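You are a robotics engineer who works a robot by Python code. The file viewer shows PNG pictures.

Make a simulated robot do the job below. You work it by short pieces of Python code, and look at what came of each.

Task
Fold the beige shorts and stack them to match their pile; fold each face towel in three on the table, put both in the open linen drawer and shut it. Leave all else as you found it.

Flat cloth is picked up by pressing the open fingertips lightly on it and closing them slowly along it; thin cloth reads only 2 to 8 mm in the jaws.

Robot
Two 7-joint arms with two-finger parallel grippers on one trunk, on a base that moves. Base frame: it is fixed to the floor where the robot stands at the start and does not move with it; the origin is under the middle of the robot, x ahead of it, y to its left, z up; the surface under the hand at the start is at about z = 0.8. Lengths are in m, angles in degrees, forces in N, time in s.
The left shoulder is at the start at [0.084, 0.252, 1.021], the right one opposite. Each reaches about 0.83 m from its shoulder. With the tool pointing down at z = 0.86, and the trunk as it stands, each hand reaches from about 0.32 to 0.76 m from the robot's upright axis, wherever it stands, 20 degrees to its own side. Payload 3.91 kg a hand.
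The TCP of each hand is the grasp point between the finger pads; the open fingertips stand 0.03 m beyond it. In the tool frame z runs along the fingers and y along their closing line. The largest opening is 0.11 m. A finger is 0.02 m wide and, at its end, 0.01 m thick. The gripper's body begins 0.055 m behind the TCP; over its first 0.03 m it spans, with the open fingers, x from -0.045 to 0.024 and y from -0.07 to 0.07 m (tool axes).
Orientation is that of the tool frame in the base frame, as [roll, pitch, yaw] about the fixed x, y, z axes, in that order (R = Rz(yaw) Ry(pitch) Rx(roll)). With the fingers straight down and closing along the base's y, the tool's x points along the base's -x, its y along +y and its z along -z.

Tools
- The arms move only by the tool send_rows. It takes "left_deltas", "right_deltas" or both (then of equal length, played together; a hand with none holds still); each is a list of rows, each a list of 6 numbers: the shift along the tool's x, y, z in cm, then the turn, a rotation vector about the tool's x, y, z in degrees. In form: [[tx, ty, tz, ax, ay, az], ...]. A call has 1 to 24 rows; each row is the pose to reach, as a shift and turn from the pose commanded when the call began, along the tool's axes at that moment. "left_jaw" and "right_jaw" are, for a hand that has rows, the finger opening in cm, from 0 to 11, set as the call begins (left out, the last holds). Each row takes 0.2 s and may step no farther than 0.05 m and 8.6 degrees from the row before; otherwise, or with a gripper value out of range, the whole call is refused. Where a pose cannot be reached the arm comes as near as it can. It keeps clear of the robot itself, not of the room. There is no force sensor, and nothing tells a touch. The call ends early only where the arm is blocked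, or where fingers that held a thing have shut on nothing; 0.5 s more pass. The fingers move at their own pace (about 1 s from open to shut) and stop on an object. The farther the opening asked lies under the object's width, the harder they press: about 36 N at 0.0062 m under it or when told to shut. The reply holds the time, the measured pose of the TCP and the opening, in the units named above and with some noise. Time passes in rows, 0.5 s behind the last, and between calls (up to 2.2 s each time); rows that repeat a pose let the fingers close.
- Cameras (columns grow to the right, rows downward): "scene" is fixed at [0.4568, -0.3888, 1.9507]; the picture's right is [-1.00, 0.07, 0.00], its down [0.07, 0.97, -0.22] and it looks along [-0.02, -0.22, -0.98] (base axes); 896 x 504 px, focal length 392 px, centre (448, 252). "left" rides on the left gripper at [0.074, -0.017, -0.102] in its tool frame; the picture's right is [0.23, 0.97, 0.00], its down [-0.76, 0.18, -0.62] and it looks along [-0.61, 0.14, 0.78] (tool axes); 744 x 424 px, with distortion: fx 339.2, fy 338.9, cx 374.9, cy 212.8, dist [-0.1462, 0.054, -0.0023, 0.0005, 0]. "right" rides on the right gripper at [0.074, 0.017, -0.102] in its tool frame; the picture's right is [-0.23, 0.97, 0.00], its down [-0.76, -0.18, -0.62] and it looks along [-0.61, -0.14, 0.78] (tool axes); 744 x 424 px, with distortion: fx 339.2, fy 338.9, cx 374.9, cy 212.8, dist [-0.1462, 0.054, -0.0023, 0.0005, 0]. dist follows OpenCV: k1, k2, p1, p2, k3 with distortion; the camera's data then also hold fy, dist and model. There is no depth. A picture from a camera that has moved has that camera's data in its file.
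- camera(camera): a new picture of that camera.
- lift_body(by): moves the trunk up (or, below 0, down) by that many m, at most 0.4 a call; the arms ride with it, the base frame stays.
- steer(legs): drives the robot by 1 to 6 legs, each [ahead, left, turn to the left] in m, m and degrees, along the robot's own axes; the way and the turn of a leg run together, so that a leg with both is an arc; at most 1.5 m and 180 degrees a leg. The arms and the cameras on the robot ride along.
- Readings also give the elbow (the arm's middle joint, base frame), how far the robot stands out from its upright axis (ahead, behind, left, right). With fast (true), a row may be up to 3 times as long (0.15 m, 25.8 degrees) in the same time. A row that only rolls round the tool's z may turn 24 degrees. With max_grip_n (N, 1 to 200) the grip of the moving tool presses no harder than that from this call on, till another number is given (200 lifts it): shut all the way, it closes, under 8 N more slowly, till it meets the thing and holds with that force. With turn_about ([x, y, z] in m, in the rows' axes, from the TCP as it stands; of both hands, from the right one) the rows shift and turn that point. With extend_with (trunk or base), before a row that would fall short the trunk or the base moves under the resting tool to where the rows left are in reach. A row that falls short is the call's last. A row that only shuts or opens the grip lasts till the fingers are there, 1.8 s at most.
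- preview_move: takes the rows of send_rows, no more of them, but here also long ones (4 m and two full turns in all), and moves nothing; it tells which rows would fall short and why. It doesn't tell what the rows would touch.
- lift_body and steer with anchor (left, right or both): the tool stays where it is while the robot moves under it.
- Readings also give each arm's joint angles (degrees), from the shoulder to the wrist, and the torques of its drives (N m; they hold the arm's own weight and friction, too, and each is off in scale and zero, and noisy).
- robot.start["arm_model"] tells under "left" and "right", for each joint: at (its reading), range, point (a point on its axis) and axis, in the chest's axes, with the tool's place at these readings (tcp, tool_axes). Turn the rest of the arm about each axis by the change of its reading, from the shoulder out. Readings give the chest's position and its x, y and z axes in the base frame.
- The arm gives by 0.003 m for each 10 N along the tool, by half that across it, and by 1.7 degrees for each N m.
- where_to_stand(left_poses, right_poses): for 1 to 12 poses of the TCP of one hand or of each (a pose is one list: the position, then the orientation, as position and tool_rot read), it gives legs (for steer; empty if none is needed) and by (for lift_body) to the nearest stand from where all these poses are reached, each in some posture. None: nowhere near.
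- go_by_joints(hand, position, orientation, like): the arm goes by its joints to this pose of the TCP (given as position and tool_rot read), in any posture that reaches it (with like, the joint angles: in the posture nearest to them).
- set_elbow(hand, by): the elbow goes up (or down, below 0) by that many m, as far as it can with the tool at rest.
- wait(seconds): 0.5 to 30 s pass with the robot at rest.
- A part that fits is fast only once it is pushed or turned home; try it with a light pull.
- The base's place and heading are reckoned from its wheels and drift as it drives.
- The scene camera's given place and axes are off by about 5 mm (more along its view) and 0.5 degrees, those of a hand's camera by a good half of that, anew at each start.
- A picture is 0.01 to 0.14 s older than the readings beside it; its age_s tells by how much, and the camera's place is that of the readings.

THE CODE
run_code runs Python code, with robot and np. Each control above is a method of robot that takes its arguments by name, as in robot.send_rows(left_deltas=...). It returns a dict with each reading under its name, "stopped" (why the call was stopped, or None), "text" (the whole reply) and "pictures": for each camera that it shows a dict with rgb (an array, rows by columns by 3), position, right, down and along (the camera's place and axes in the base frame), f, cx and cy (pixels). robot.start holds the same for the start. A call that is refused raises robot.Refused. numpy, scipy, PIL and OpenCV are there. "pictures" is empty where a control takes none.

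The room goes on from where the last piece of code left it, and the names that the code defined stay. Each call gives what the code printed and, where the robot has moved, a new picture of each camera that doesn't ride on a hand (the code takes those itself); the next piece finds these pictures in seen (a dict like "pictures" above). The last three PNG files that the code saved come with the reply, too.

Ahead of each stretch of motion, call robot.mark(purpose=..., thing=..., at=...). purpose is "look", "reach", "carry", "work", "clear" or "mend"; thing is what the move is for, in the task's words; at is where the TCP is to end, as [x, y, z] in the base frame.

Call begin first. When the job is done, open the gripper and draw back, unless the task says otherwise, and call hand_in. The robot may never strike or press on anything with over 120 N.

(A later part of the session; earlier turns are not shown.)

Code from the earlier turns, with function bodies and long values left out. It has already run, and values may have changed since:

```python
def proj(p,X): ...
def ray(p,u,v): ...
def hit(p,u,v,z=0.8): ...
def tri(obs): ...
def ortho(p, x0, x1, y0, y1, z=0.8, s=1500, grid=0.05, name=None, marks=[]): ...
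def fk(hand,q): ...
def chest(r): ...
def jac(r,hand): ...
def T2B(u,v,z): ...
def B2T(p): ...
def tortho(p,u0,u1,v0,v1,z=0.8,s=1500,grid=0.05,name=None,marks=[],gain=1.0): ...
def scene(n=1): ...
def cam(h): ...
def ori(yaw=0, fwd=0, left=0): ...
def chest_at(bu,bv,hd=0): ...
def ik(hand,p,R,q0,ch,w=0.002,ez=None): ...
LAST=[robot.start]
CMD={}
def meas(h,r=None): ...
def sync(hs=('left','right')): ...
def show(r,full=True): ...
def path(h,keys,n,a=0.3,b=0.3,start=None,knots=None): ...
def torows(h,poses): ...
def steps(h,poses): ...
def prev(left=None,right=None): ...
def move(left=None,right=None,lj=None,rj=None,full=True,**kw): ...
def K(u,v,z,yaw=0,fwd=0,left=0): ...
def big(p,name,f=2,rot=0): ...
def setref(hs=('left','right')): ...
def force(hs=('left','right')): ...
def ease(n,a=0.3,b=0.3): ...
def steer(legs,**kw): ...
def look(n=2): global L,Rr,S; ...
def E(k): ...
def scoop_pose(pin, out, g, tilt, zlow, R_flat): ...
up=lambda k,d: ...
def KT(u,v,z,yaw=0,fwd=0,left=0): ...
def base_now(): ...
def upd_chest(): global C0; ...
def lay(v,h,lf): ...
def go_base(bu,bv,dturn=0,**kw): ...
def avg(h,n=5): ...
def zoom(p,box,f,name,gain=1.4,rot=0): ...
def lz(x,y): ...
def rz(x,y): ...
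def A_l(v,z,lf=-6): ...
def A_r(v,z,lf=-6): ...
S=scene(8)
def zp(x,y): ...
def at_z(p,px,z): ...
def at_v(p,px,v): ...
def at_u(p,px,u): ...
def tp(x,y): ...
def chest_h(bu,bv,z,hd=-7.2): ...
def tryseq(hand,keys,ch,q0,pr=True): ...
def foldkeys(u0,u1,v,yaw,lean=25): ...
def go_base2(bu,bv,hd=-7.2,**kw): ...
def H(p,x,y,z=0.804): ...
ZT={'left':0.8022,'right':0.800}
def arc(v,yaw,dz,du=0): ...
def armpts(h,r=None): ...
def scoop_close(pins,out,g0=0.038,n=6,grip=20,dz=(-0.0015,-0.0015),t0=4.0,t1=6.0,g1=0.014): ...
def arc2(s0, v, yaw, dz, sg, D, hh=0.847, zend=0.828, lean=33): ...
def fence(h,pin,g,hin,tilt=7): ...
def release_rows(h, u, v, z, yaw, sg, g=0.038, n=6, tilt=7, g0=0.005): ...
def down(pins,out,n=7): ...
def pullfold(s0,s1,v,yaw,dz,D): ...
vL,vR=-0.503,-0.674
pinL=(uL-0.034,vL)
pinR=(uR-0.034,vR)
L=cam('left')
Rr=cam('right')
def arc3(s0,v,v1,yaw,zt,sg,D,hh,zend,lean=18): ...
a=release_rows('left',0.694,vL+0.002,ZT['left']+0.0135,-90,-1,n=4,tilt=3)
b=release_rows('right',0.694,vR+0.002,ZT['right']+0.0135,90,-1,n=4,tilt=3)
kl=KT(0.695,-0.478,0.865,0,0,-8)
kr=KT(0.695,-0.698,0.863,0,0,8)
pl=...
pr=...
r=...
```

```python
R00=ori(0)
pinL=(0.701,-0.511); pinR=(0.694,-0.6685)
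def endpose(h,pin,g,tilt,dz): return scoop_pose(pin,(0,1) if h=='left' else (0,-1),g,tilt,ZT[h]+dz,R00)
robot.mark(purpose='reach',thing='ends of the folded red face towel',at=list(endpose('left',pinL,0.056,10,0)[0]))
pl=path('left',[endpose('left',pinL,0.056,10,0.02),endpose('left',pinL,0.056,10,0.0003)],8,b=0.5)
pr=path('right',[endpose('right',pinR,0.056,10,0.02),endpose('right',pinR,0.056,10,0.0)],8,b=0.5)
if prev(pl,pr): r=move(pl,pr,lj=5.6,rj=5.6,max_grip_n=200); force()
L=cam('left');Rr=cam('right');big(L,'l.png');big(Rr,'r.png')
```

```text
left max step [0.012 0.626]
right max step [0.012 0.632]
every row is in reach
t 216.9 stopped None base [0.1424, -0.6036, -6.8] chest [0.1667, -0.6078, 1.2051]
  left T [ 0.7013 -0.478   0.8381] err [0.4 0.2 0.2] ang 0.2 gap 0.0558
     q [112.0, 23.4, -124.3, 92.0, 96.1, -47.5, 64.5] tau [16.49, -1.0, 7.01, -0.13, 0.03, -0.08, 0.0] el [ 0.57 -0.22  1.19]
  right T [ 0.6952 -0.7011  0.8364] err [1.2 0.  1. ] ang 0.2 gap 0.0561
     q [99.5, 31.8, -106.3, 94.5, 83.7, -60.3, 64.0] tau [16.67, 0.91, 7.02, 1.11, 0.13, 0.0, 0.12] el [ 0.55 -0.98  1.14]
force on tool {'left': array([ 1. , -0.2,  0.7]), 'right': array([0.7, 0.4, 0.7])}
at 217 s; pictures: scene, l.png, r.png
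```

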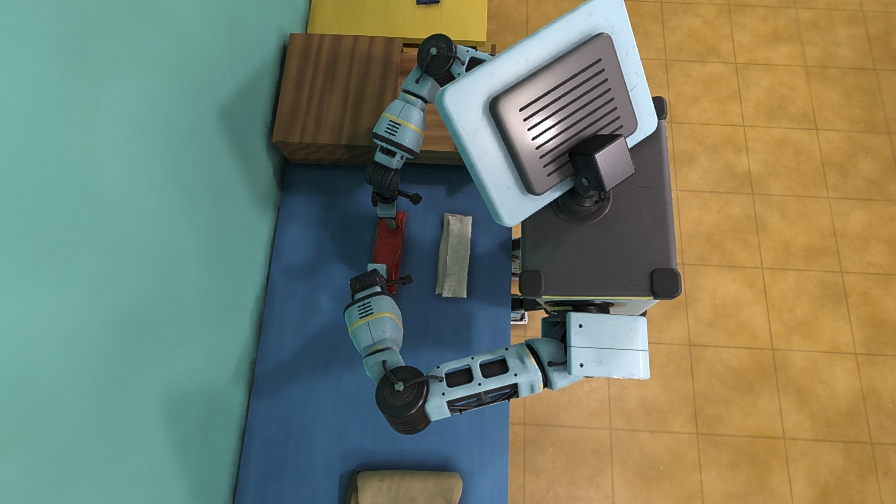

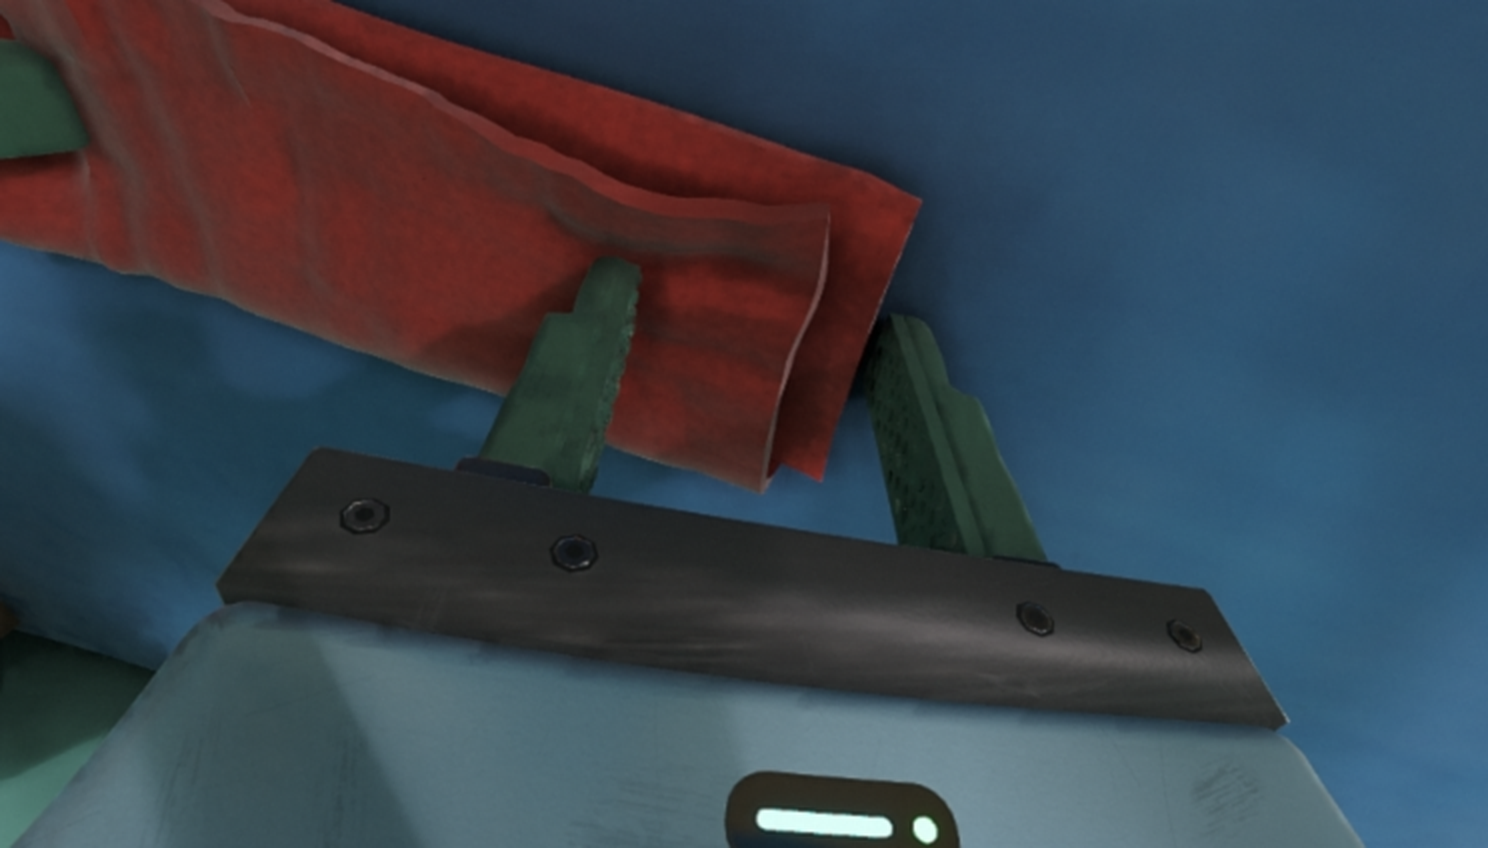

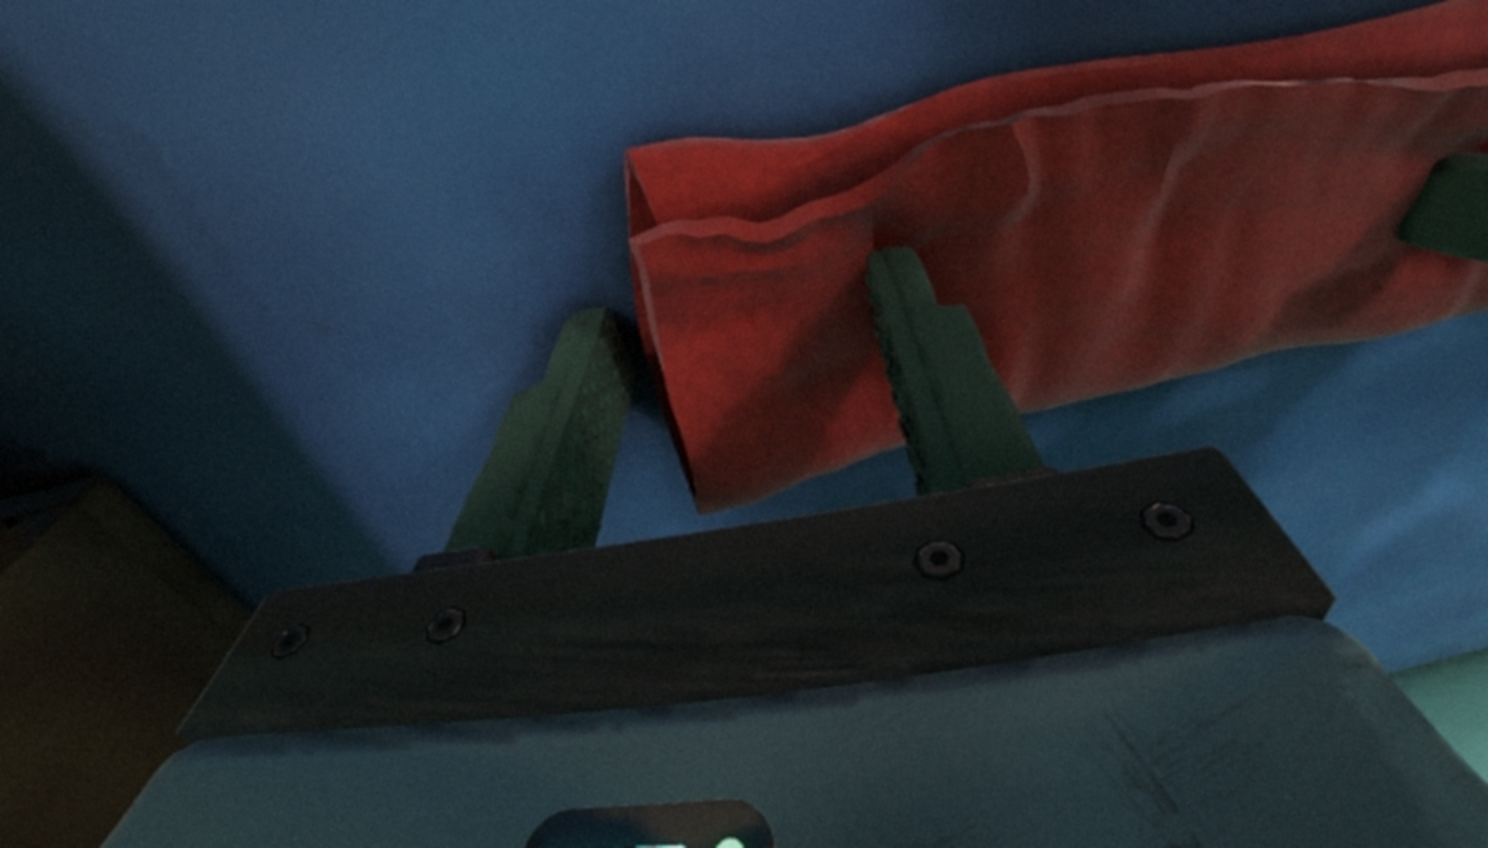

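```python
def endclose(h,pin,g0,g1,n,hin=0.0098,dz=-0.001,tmax=14):
    out=[]
    for s in np.minimum(1,np.arange(1,n+1)/(n-0.5)):
        g=g0+(g1-g0)*s; t=min(tmax,np.degrees(np.arcsin(hin/(g+0.006))))
        out.append(endpose(h,pin,g,t,dz+hin-(g+0.006)*np.sin(np.radians(t))))
    return out
pl=endclose('left',pinL,0.056,0.026,7); pr=endclose('right',pinR,0.056,0.026,7)
r=move(pl,pr,lj=0,rj=0,max_grip_n=16); force()
L=cam('left');Rr=cam('right');big(L,'l.png');big(Rr,'r.png')
```

```text
t 218.8 stopped None base [0.1425, -0.6035, -6.8] chest [0.1666, -0.6077, 1.205]
  left T [ 0.7014 -0.4914  0.838 ] err [ 0.4 -0.3  1. ] ang 0.3 gap 0.0258
     q [110.1, 24.2, -122.0, 91.5, 97.3, -45.4, 62.1] tau [16.93, -0.91, 6.71, -0.24, 0.06, -0.21, 0.0] el [ 0.57 -0.22  1.18]
  right T [ 0.6943 -0.6879  0.8355] err [0.3 0.4 0.7] ang 0.3 gap 0.0269
     q [97.8, 31.9, -104.6, 94.2, 84.7, -57.8, 62.7] tau [15.72, 1.25, 6.99, 0.4, 0.01, -0.06, 0.08] el [ 0.55 -0.98  1.13]
force on tool {'left': array([ 1.3, -0.9, -0.1]), 'right': array([-0.1,  0.4,  2.8])}
at 219 s; pictures: scene, l.png, r.png
```

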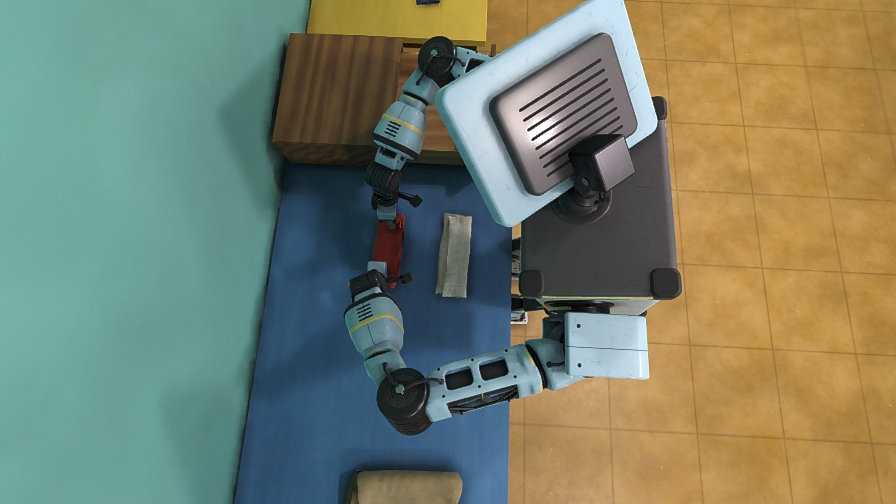

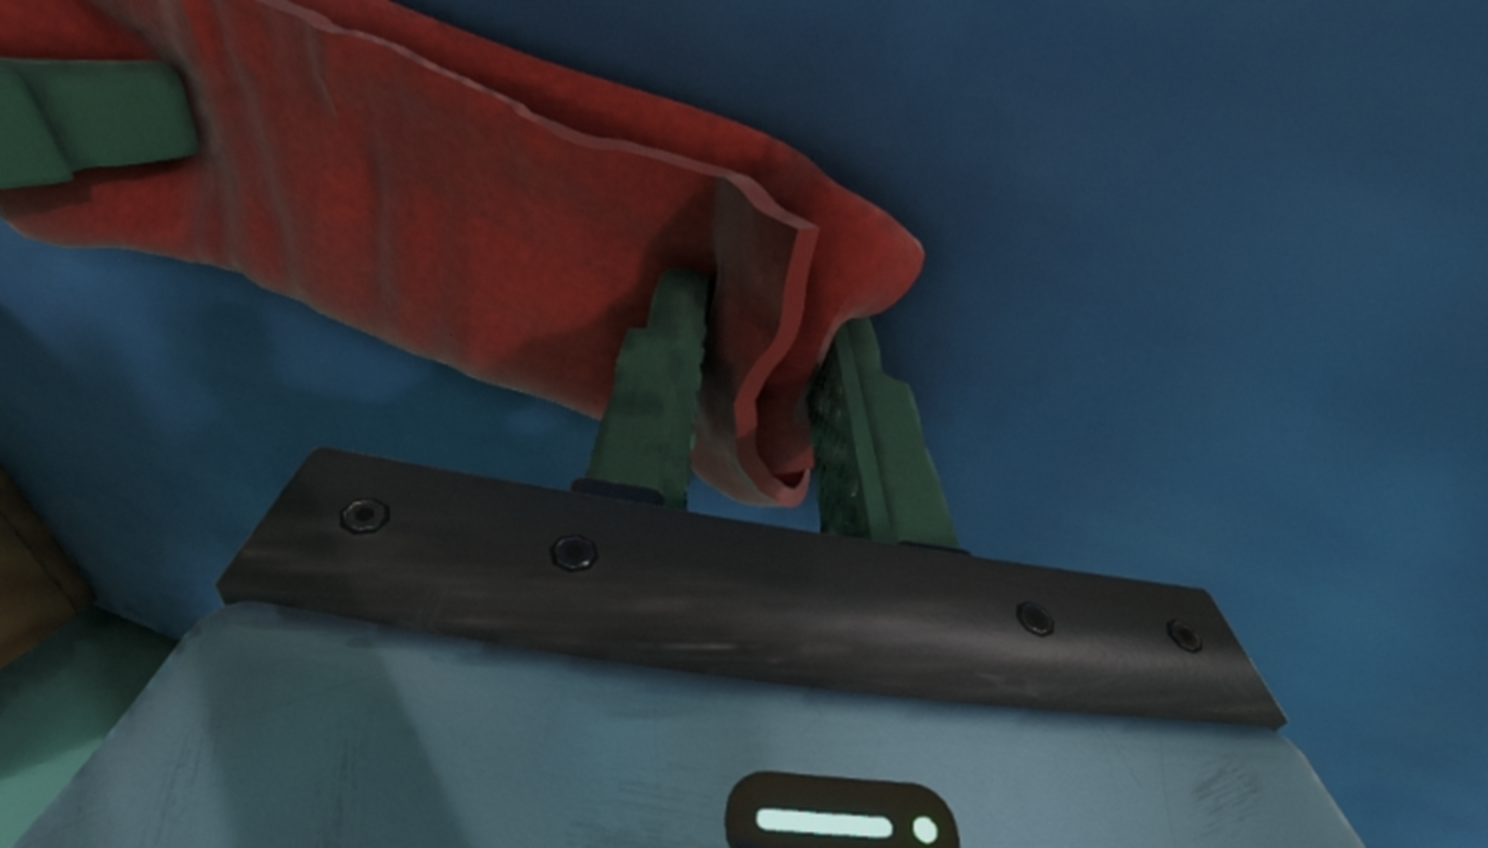

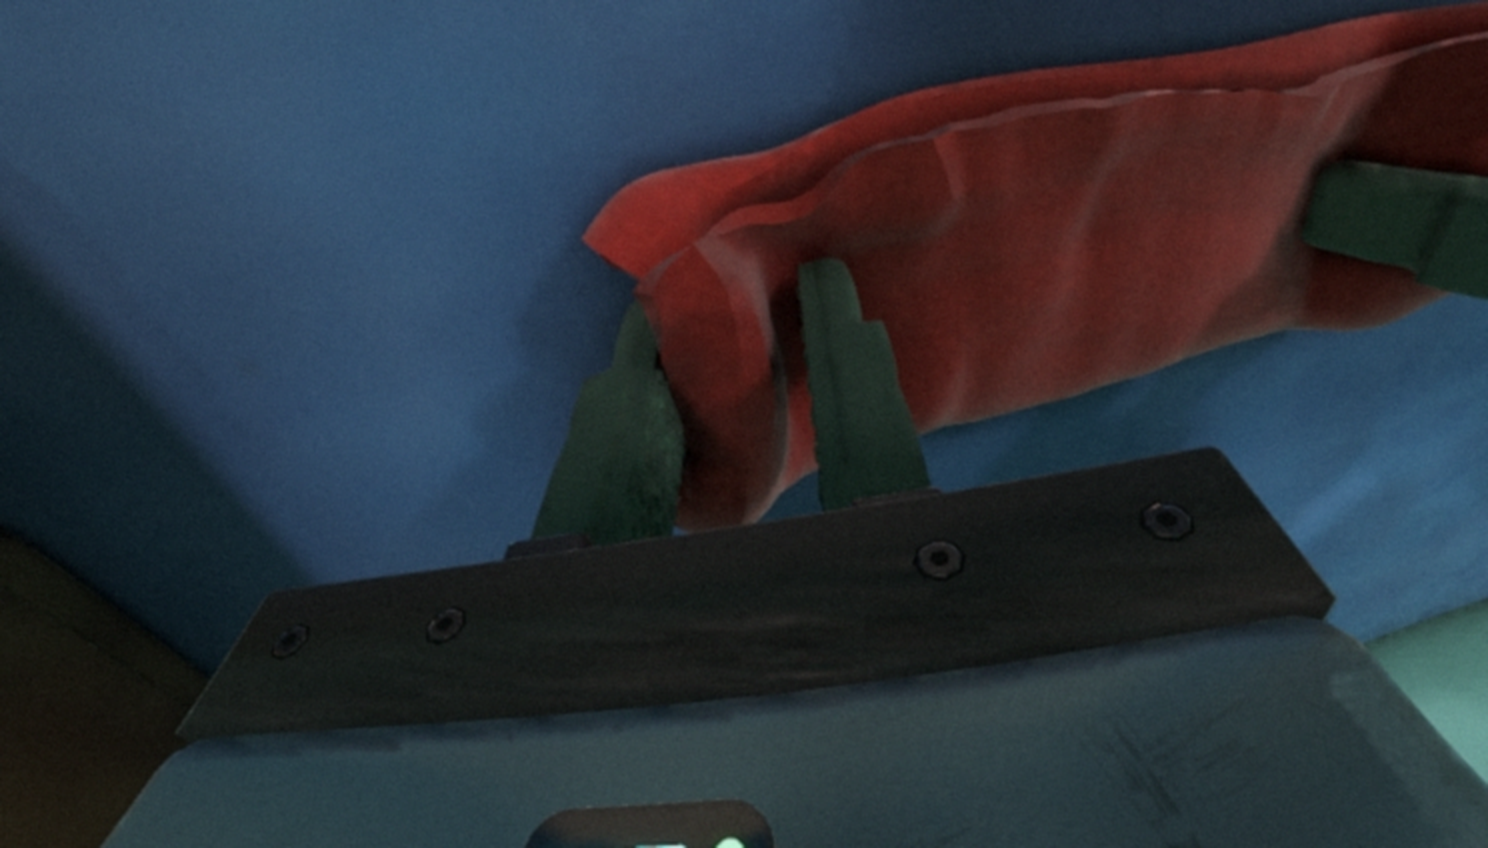

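```python
r=robot.camera(camera='left')
print(r['text'])
look(2)
big(S,'s.png')
```

```text
taken
at 220 s; pictures: l.png, r.png, s.png
```

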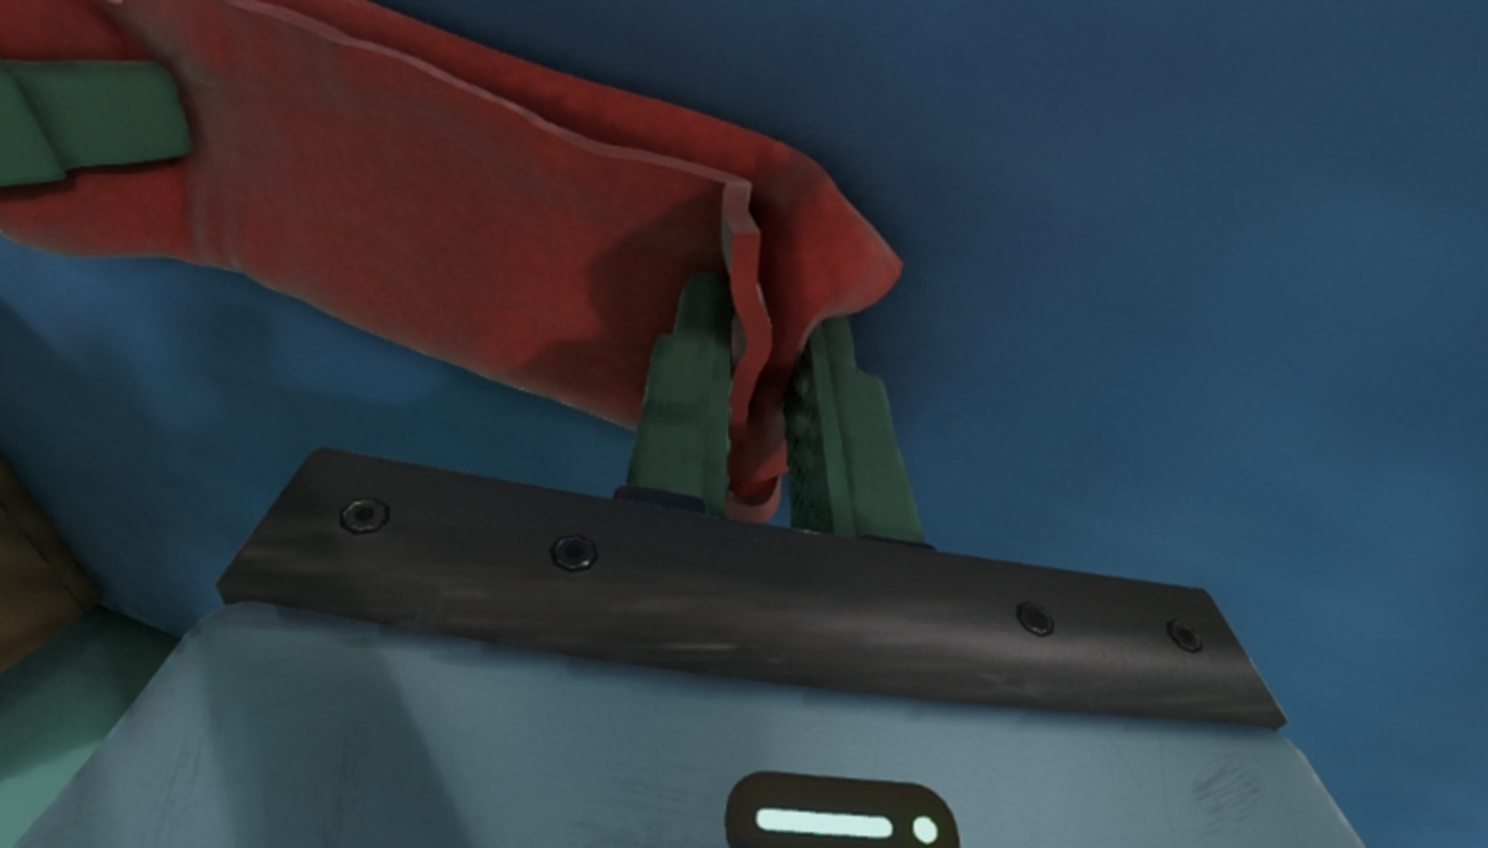

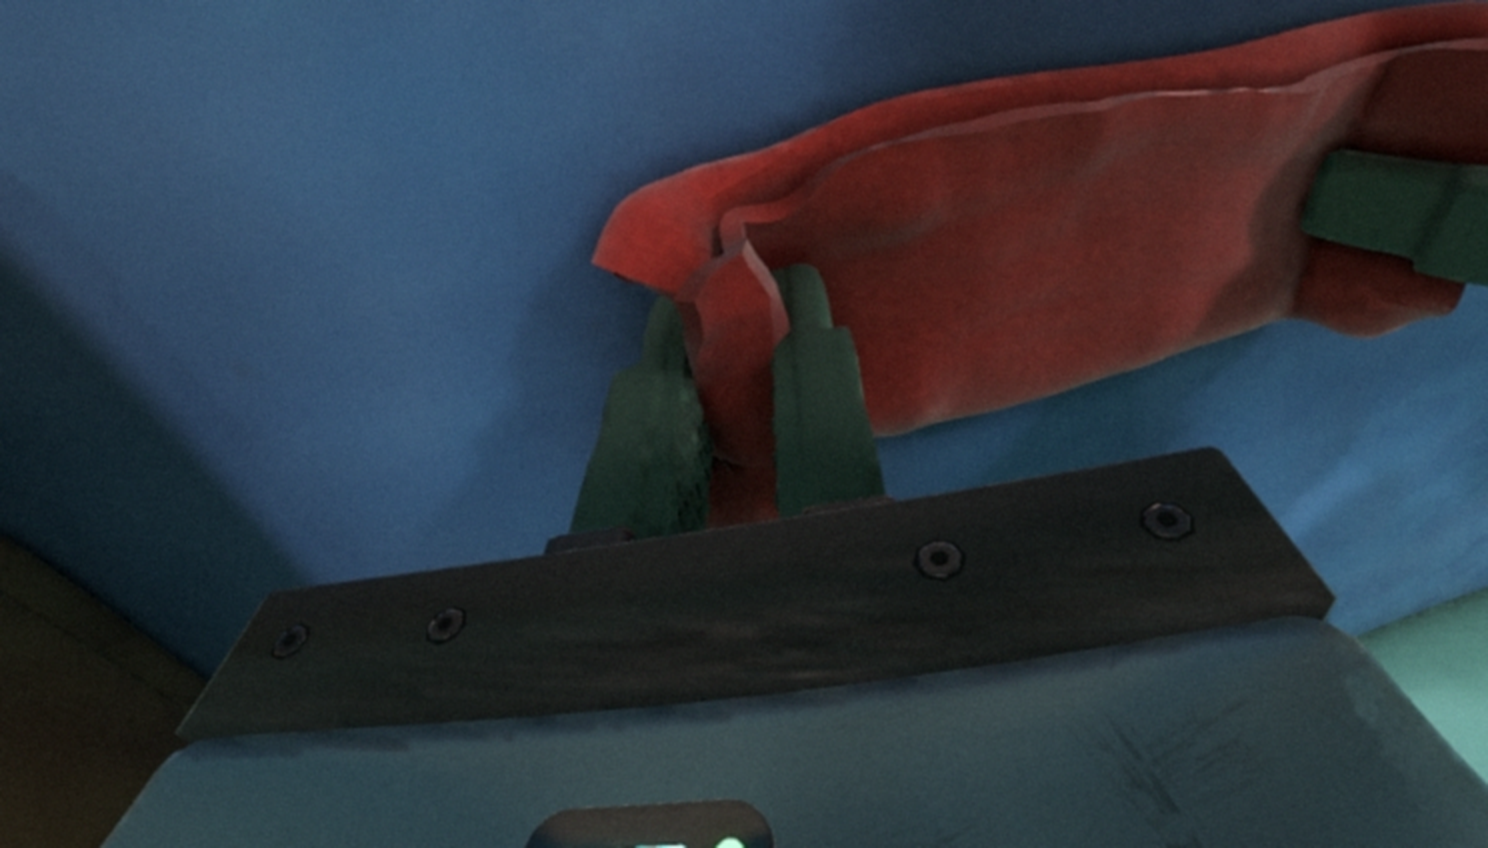

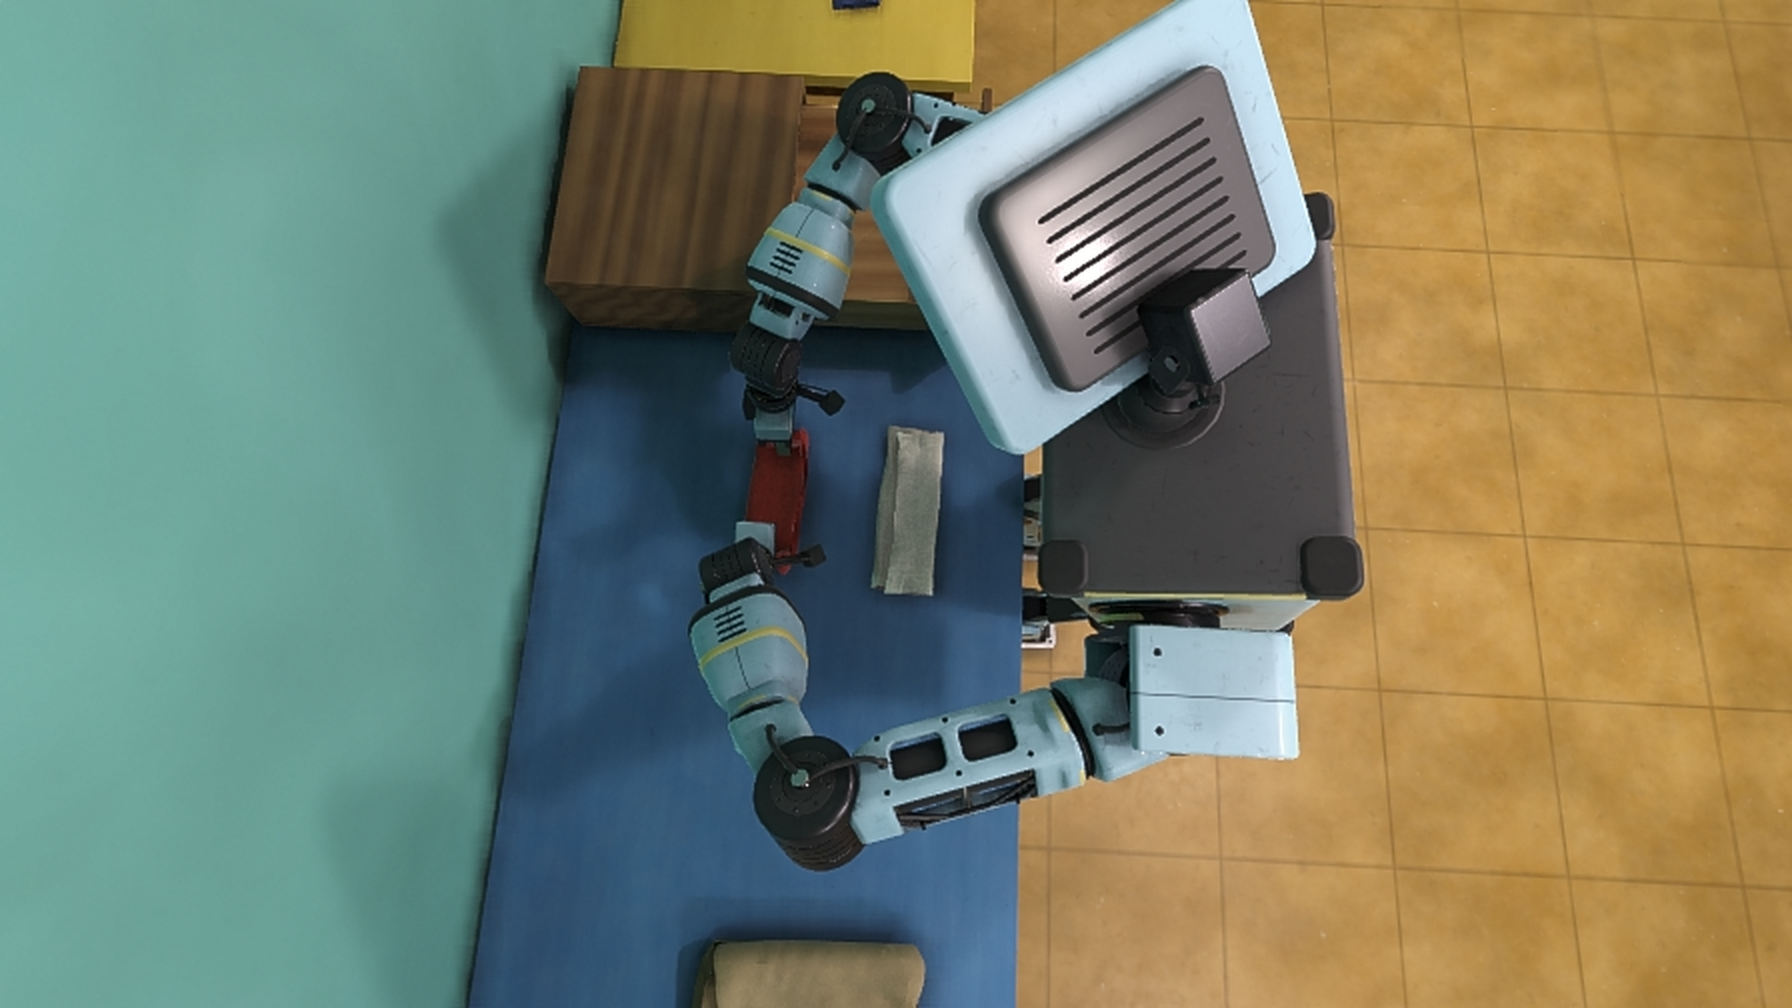

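```python
print({k:v for k,v in r.items() if k!='pictures'})
print(LAST[0]['text'])
for h in ['left','right']:
    print(h,B2T(CMD[h][0]), B2T(CMD[h][0]+0.03*CMD[h][1][:,2]))
```

```text
{'stopped': None, 'text': 'taken', 'taken': ''}
t: 218.8
left_position: [0.6343, -0.5754, 0.838]
left_tool_rot: [-165.8, -0.1, 172.6]
left_finger_gap: 0.0258
left_joint angles: [110.1, 24.2, -122.0, 91.5, 97.3, -45.4, 62.1]
left_joint torques: [16.93, -0.91, 6.71, -0.24, 0.06, -0.21, 0.0]
left_elbow: [0.542, -0.286, 1.1841]
right_position: [0.6026, -0.7695, 0.8355]
right_tool_rot: [166.0, -0.2, 173.0]
right_finger_gap: 0.0269
right_joint angles: [97.8, 31.9, -104.6, 94.2, 84.7, -57.8, 62.7]
right_joint torques: [15.72, 1.25, 6.99, 0.4, 0.01, -0.06, 0.08]
right_elbow: [0.4241, -1.0451, 1.129]
left joints allow a turn about the tool's z of: [230.0, -120.0]
right joints allow a turn about the tool's z of: [110.0, -230.0]
trunk travel left (down, up): [-0.455, 0.059]
robot x, y, heading: [0.1425, -0.6035, -6.8]
stands out: [0.54, 0.28, 0.44, 0.47]
chest position: [0.1666, -0.6077, 1.205]
chest axes: [[0.9341, -0.1148, -0.3381], [0.122, 0.9925, -0.0001], [0.3356, -0.0412, 0.9411]]
left [ 0.701  -0.4911  0.837 ] [ 0.701  -0.4984  0.8079]
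right [ 0.694  -0.6884  0.8348] [ 0.694  -0.6811  0.8057]
at 220 s; pictures: none, as the robot has not moved
```

```python
kl=[KT(0.701,-0.5005,0.83,0,0,-12),KT(0.699,-0.5015,0.865,0,0,-8)]
kr=[KT(0.694,-0.679,0.828,0,0,12),KT(0.696,-0.678,0.863,0,0,8)]
pl=path('left',kl,7,0.5,0.2); pr=path('right',kr,7,0.5,0.2)
if prev(pl,pr):
    robot.mark(purpose='carry',thing='red face towel',at=list(pl[-1][0]))
    move(pl,pr)
    look(2); big(S,'s.png')
```

```text
left max step [0.013 1.41 ]
right max step [0.013 1.414]
every row is in reach
t 221.4 stopped None base [0.1424, -0.6036, -6.8] chest [0.1672, -0.6078, 1.2046]
  left T [ 0.6997 -0.4981  0.8949] err [ 0.5 -0.9  0.2] ang 0.2 gap 0.0122
     q [118.2, 22.0, -121.6, 95.3, 99.5, -53.5, 67.5] tau [17.92, 0.17, 6.99, -0.55, -0.14, -0.69, 0.07] el [ 0.58 -0.23  1.23]
  right T [ 0.6962 -0.6818  0.8926] err [ 0.3  0.3 -0.1] ang 0.3 gap 0.0099
     q [105.3, 29.9, -104.1, 97.4, 87.2, -66.8, 67.9] tau [17.49, 1.8, 7.34, 0.08, -0.03, -0.58, 0.09] el [ 0.56 -0.97  1.17]
at 221 s; pictures: scene, l.png, r.png, s.png
```

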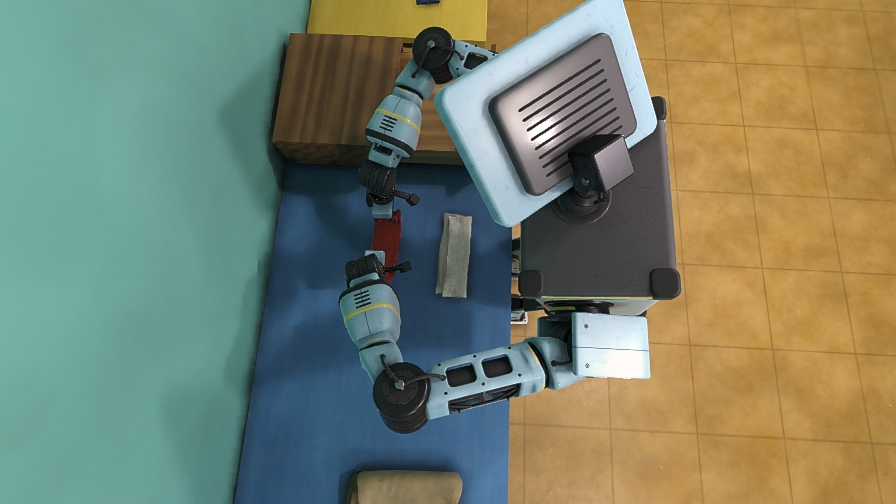

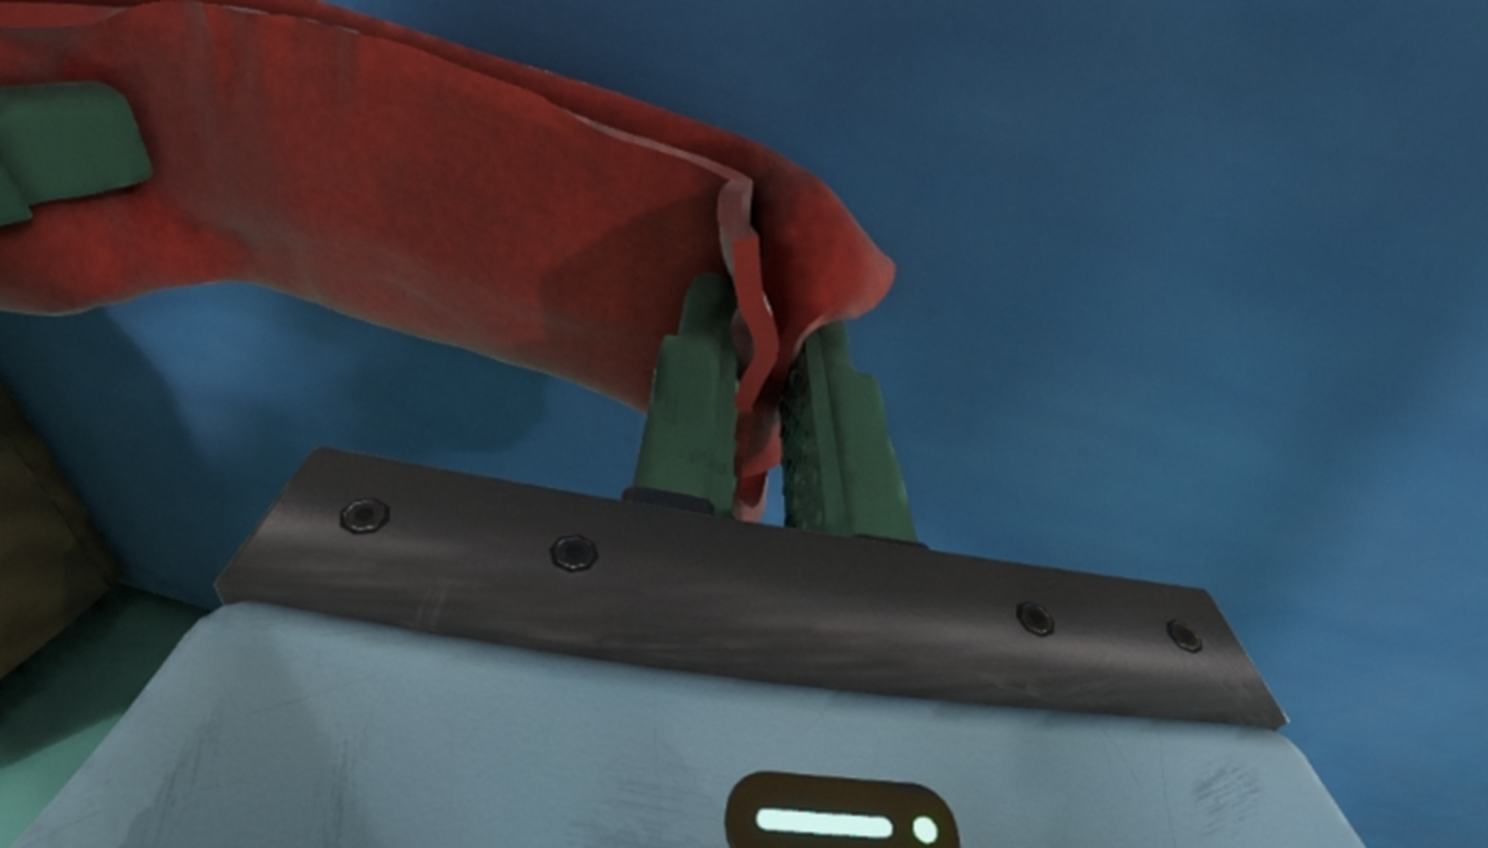

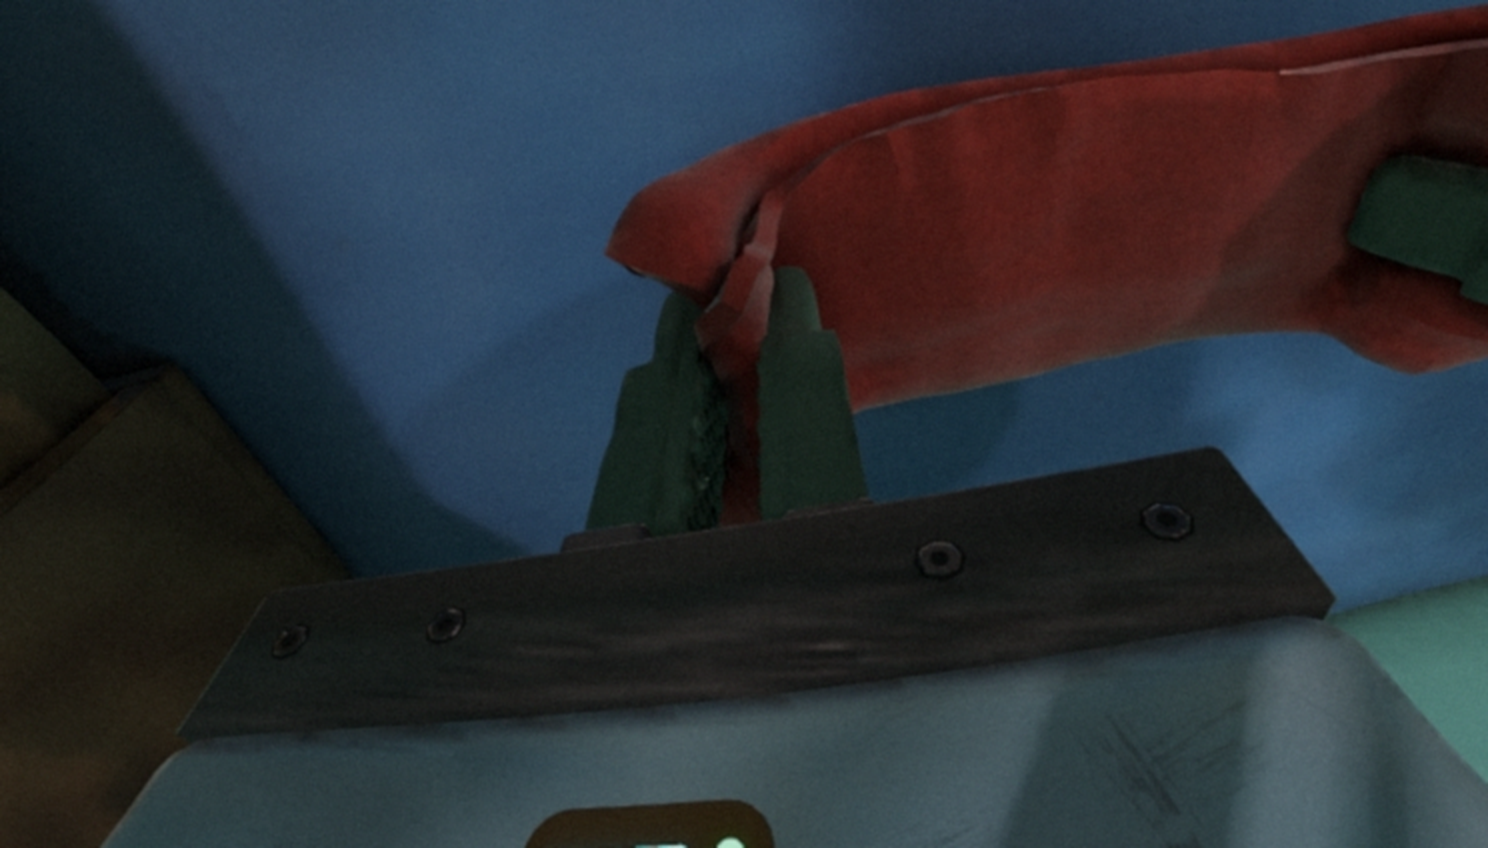

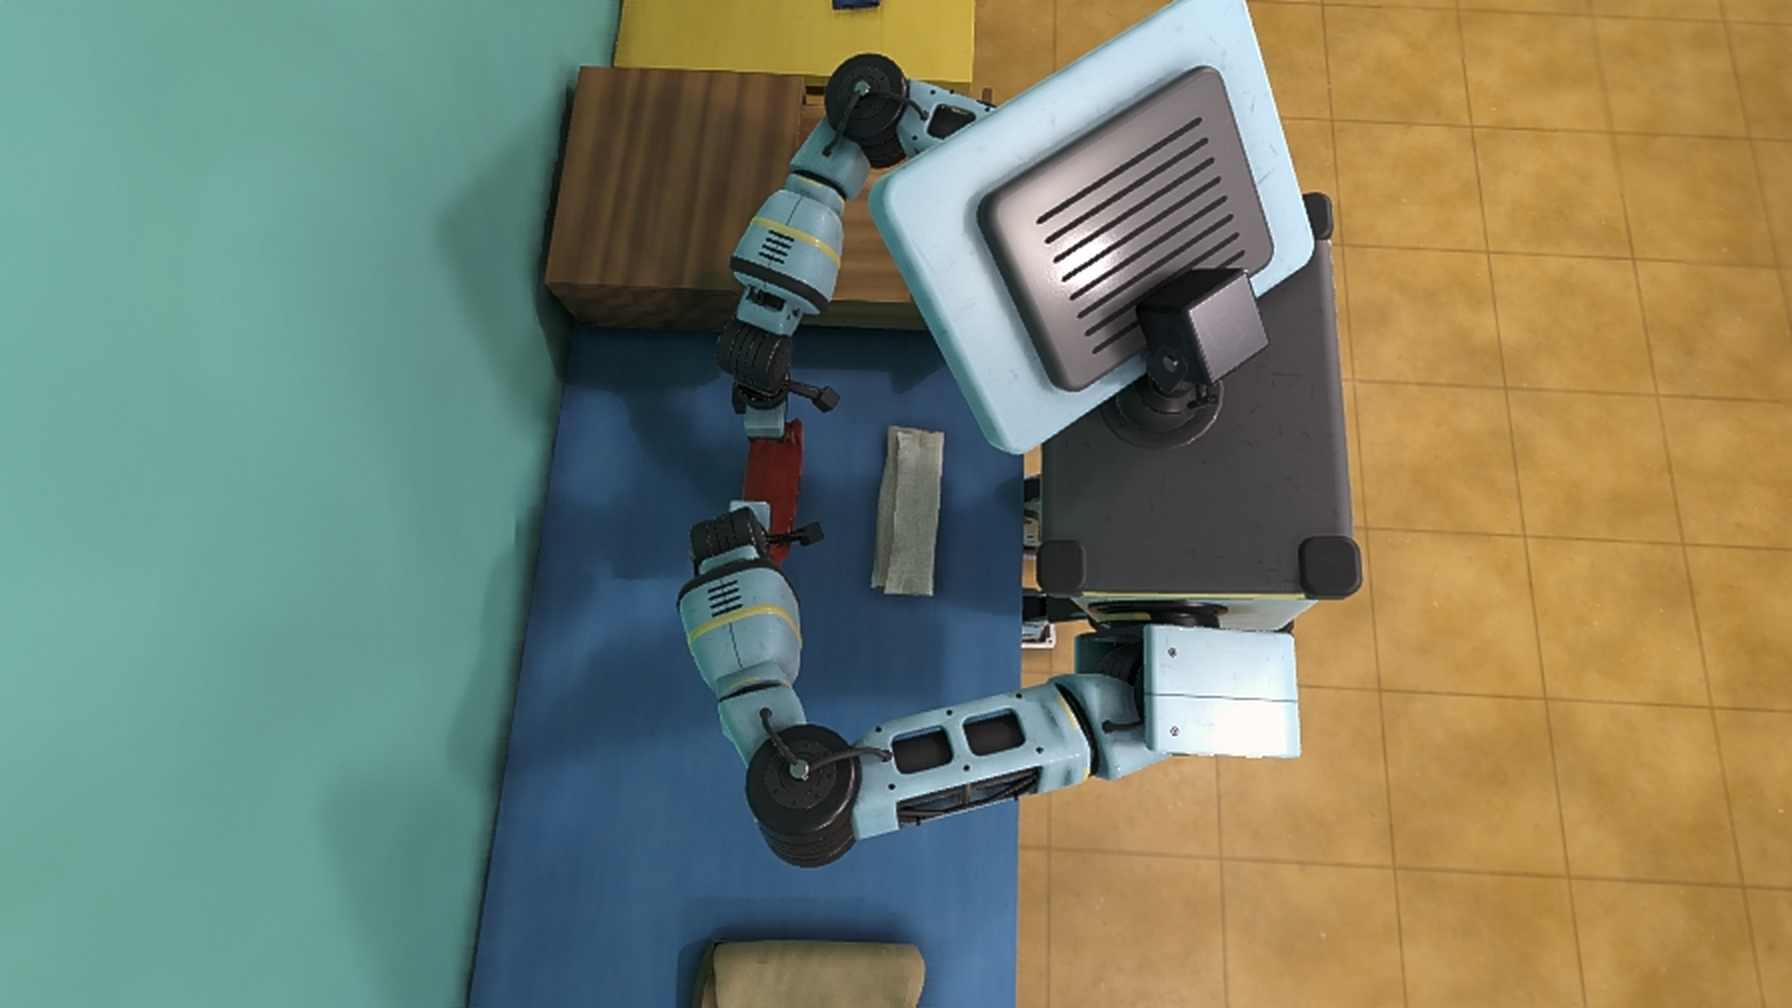

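```python
print([ (j['range']) for j in robot.start['arm_model']['right']['joints']] if 'joints' in robot.start['arm_model']['right'] else robot.start['arm_model']['right'])
for zt in [0.96,0.975]:
  for tl in [8,12]:
    kl=[KT(0.698,-0.5015,zt,0,0,-tl)]; kr=[KT(0.696,-0.678,zt,0,0,tl)]
    pl=path('left',kl,7,0.3,0.3); pr=path('right',kr,7,0.3,0.3)
    print(zt,tl); prev(pl,pr)
ch=chest_h(0.06,-1.0415,1.205)
for h,sg in (('left',1),('right',-1)):
    q0=LAST[0][h+'_joint angles']
    tryseq(h,[KT(0.54,-1.0415+sg*0.088,0.965,0,0,-sg*8),KT(0.60,-1.0415+sg*0.088,0.92,0,0,-sg*4),KT(0.615,-1.0415+sg*0.088,0.832,0,0,0),KT(0.615,-1.0415+sg*0.088,0.93,0,0,0),KT(0.51,-1.0415+sg*0.088,0.832,0,0,0)],ch,q0)
```

```text
{'at': [22.63, 116.96, 23.77, 108.47, 118.03, -90.8, 27.64], 'range': [[-66.0, 170.0], [-23.0, 147.0], [-147.0, 147.0], [2.0, 144.0], [-164.0, 164.0], [-115.0, 115.0], [-172.0, 172.0]], 'point': [[0.02, -0.182, 0.0], [0.02, -0.252, 0.0], [0.0026, -0.341, 0.0418], [-0.0169, -0.5431, 0.1598], [0.0562, -0.522, 0.2289], [0.2077, -0.4268, 0.3367], [0.2389, -0.4269, 0.2914]], 'axis': [[0.0, -1.0, 0.0], [-0.923, 0.0, -0.3848], [-0.1745, -0.8913, 0.4185], [-0.6859, 0.4149, 0.5978], [0.7254, 0.4557, 0.5159], [0.3738, -0.8901, 0.2606], [0.5679, -0.0026, -0.8231]], 'slides': [False, False, False, False, False, False, False], 'tcp': [0.3156, -0.4273, 0.1803], 'tool_axes': [[-0.8231, 0.0093, -0.5679], [0.0091, 1.0, 0.0032], [0.5679, -0.0026, -0.8231]]}
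0.96 8
left max step [0.019 0.   ]
right max step [0.02 0.  ]
every row is in reach
0.96 12
left max step [0.019 0.816]
right max step [0.02  0.816]
every row is in reach
0.975 8
left max step [0.022 0.   ]
right max step [0.023 0.   ]
every row is in reach
0.975 12
left max step [0.022 0.816]
right max step [0.023 0.816]
every row is in reach
   l [ 0.54 -0.95  0.99] [ 128.   26. -117.  100.  107.  -62.   66.] err 0.00 [ 0.4  -0.67  1.28]
   l [ 0.6  -0.95  0.95] [ 121.   19. -118.   83.  107.  -64.   57.] err 0.00 [ 0.42 -0.71  1.25]
   l [ 0.62 -0.95  0.86] [ 112.   12. -122.   71.  103.  -61.   55.] err 0.00 [ 0.44 -0.75  1.19]
   l [ 0.62 -0.95  0.96] [ 122.   15. -118.   77.  108.  -69.   56.] err 0.00 [ 0.43 -0.73  1.25]
   l [ 0.51 -0.95  0.86] [ 116.   18. -125.   99.   92.  -57.   78.] err 0.00 [ 0.43 -0.71  1.22]
   r [ 0.54 -1.13  0.99] [114.  30. -99. 100.  96. -76.  69.] err 0.00 [ 0.41 -1.44  1.22]
   r [ 0.6  -1.13  0.95] [ 110.   22. -101.   82.   94.  -76.   60.] err 0.00 [ 0.42 -1.39  1.2 ]
   r [ 0.62 -1.13  0.86] [ 103.   16. -106.   71.   89.  -71.   56.] err 0.00 [ 0.43 -1.36  1.15]
   r [ 0.62 -1.13  0.96] [ 112.   18. -102.   77.   94.  -80.   58.] err 0.00 [ 0.43 -1.37  1.2 ]
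   r [ 0.51 -1.13  0.86] [ 104.   24. -108.   99.   81.  -71.   77.] err 0.00 [ 0.42 -1.4   1.16]
at 221 s; pictures: scene
```

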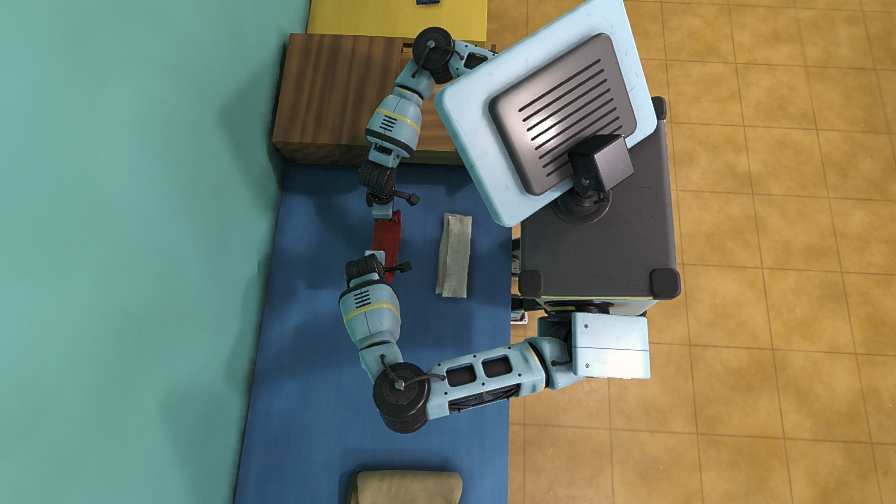

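```python
kl=[KT(0.698,-0.5015,0.965,0,0,-6)]; kr=[KT(0.696,-0.678,0.963,0,0,6)]
pl=path('left',kl,6,0.3,0.4); pr=path('right',kr,6,0.3,0.4)
robot.mark(purpose='carry',thing='red face towel',at=list(KT(0.55,-0.953,0.965)[0]))
move(pl,pr)
(u0,v0),hd=base_now(); a=np.radians(hd)
def legto(du,dv):
    d=T2B(du,dv,0); return [d[0]*np.cos(a)+d[1]*np.sin(a),-d[0]*np.sin(a)+d[1]*np.cos(a),0]
dv=-1.0415-(-0.5015-0.678)/2
legs=[legto(0.062-u0,-0.22),legto(0,dv+0.22)]
print(legs)
steer(legs)
print(base_now())
look(2); big(S,'s.png')
```

```text
t 223.1 stopped None base [0.1425, -0.6036, -6.8] chest [0.1667, -0.6078, 1.2053]
  left T [ 0.6983 -0.4988  0.9961] err [ 0.3 -0.5  1.3] ang 0.4 gap 0.0122
     q [128.2, 23.8, -116.7, 98.6, 107.5, -63.5, 66.9] tau [16.54, -0.43, 6.87, -2.12, -0.13, -0.55, -0.05] el [ 0.56 -0.22  1.29]
  right T [ 0.6968 -0.68    0.9936] err [1.  1.  0.8] ang 0.2 gap 0.0099
     q [114.8, 30.5, -99.3, 100.5, 95.3, -76.7, 69.2] tau [16.9, 1.71, 7.07, -1.26, -0.14, -0.6, 0.07] el [ 0.56 -0.98  1.22]
[[np.float64(-0.1565595840718317), np.float64(-0.2189123515310411), 0], [np.float64(-0.0016179070740525887), np.float64(-0.23174435241597532), 0]]
t 227.7 stopped None base [-0.0734, -1.041, -6.6] chest [-0.0475, -1.0411, 1.2053]
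  left T [ 0.5394 -0.9534  0.9957] err [0. 0. 0.] ang 0.0 gap 0.0122
     q [128.2, 23.7, -116.7, 98.6, 107.5, -63.6, 66.9] tau [16.79, 0.58, 7.02, -2.02, -0.21, -0.66, 0.04] el [ 0.4  -0.67  1.29]
  right T [ 0.5385 -1.1342  0.9934] err [0. 0. 0.] ang 0.0 gap 0.0099
     q [114.8, 30.5, -99.3, 100.6, 95.3, -76.8, 69.3] tau [17.63, 1.86, 7.54, -0.91, -0.09, -0.69, 0.12] el [ 0.41 -1.43  1.22]
(array([ 0.0577, -1.042 ]), -6.6)
at 228 s; pictures: scene, l.png, r.png, s.png
```

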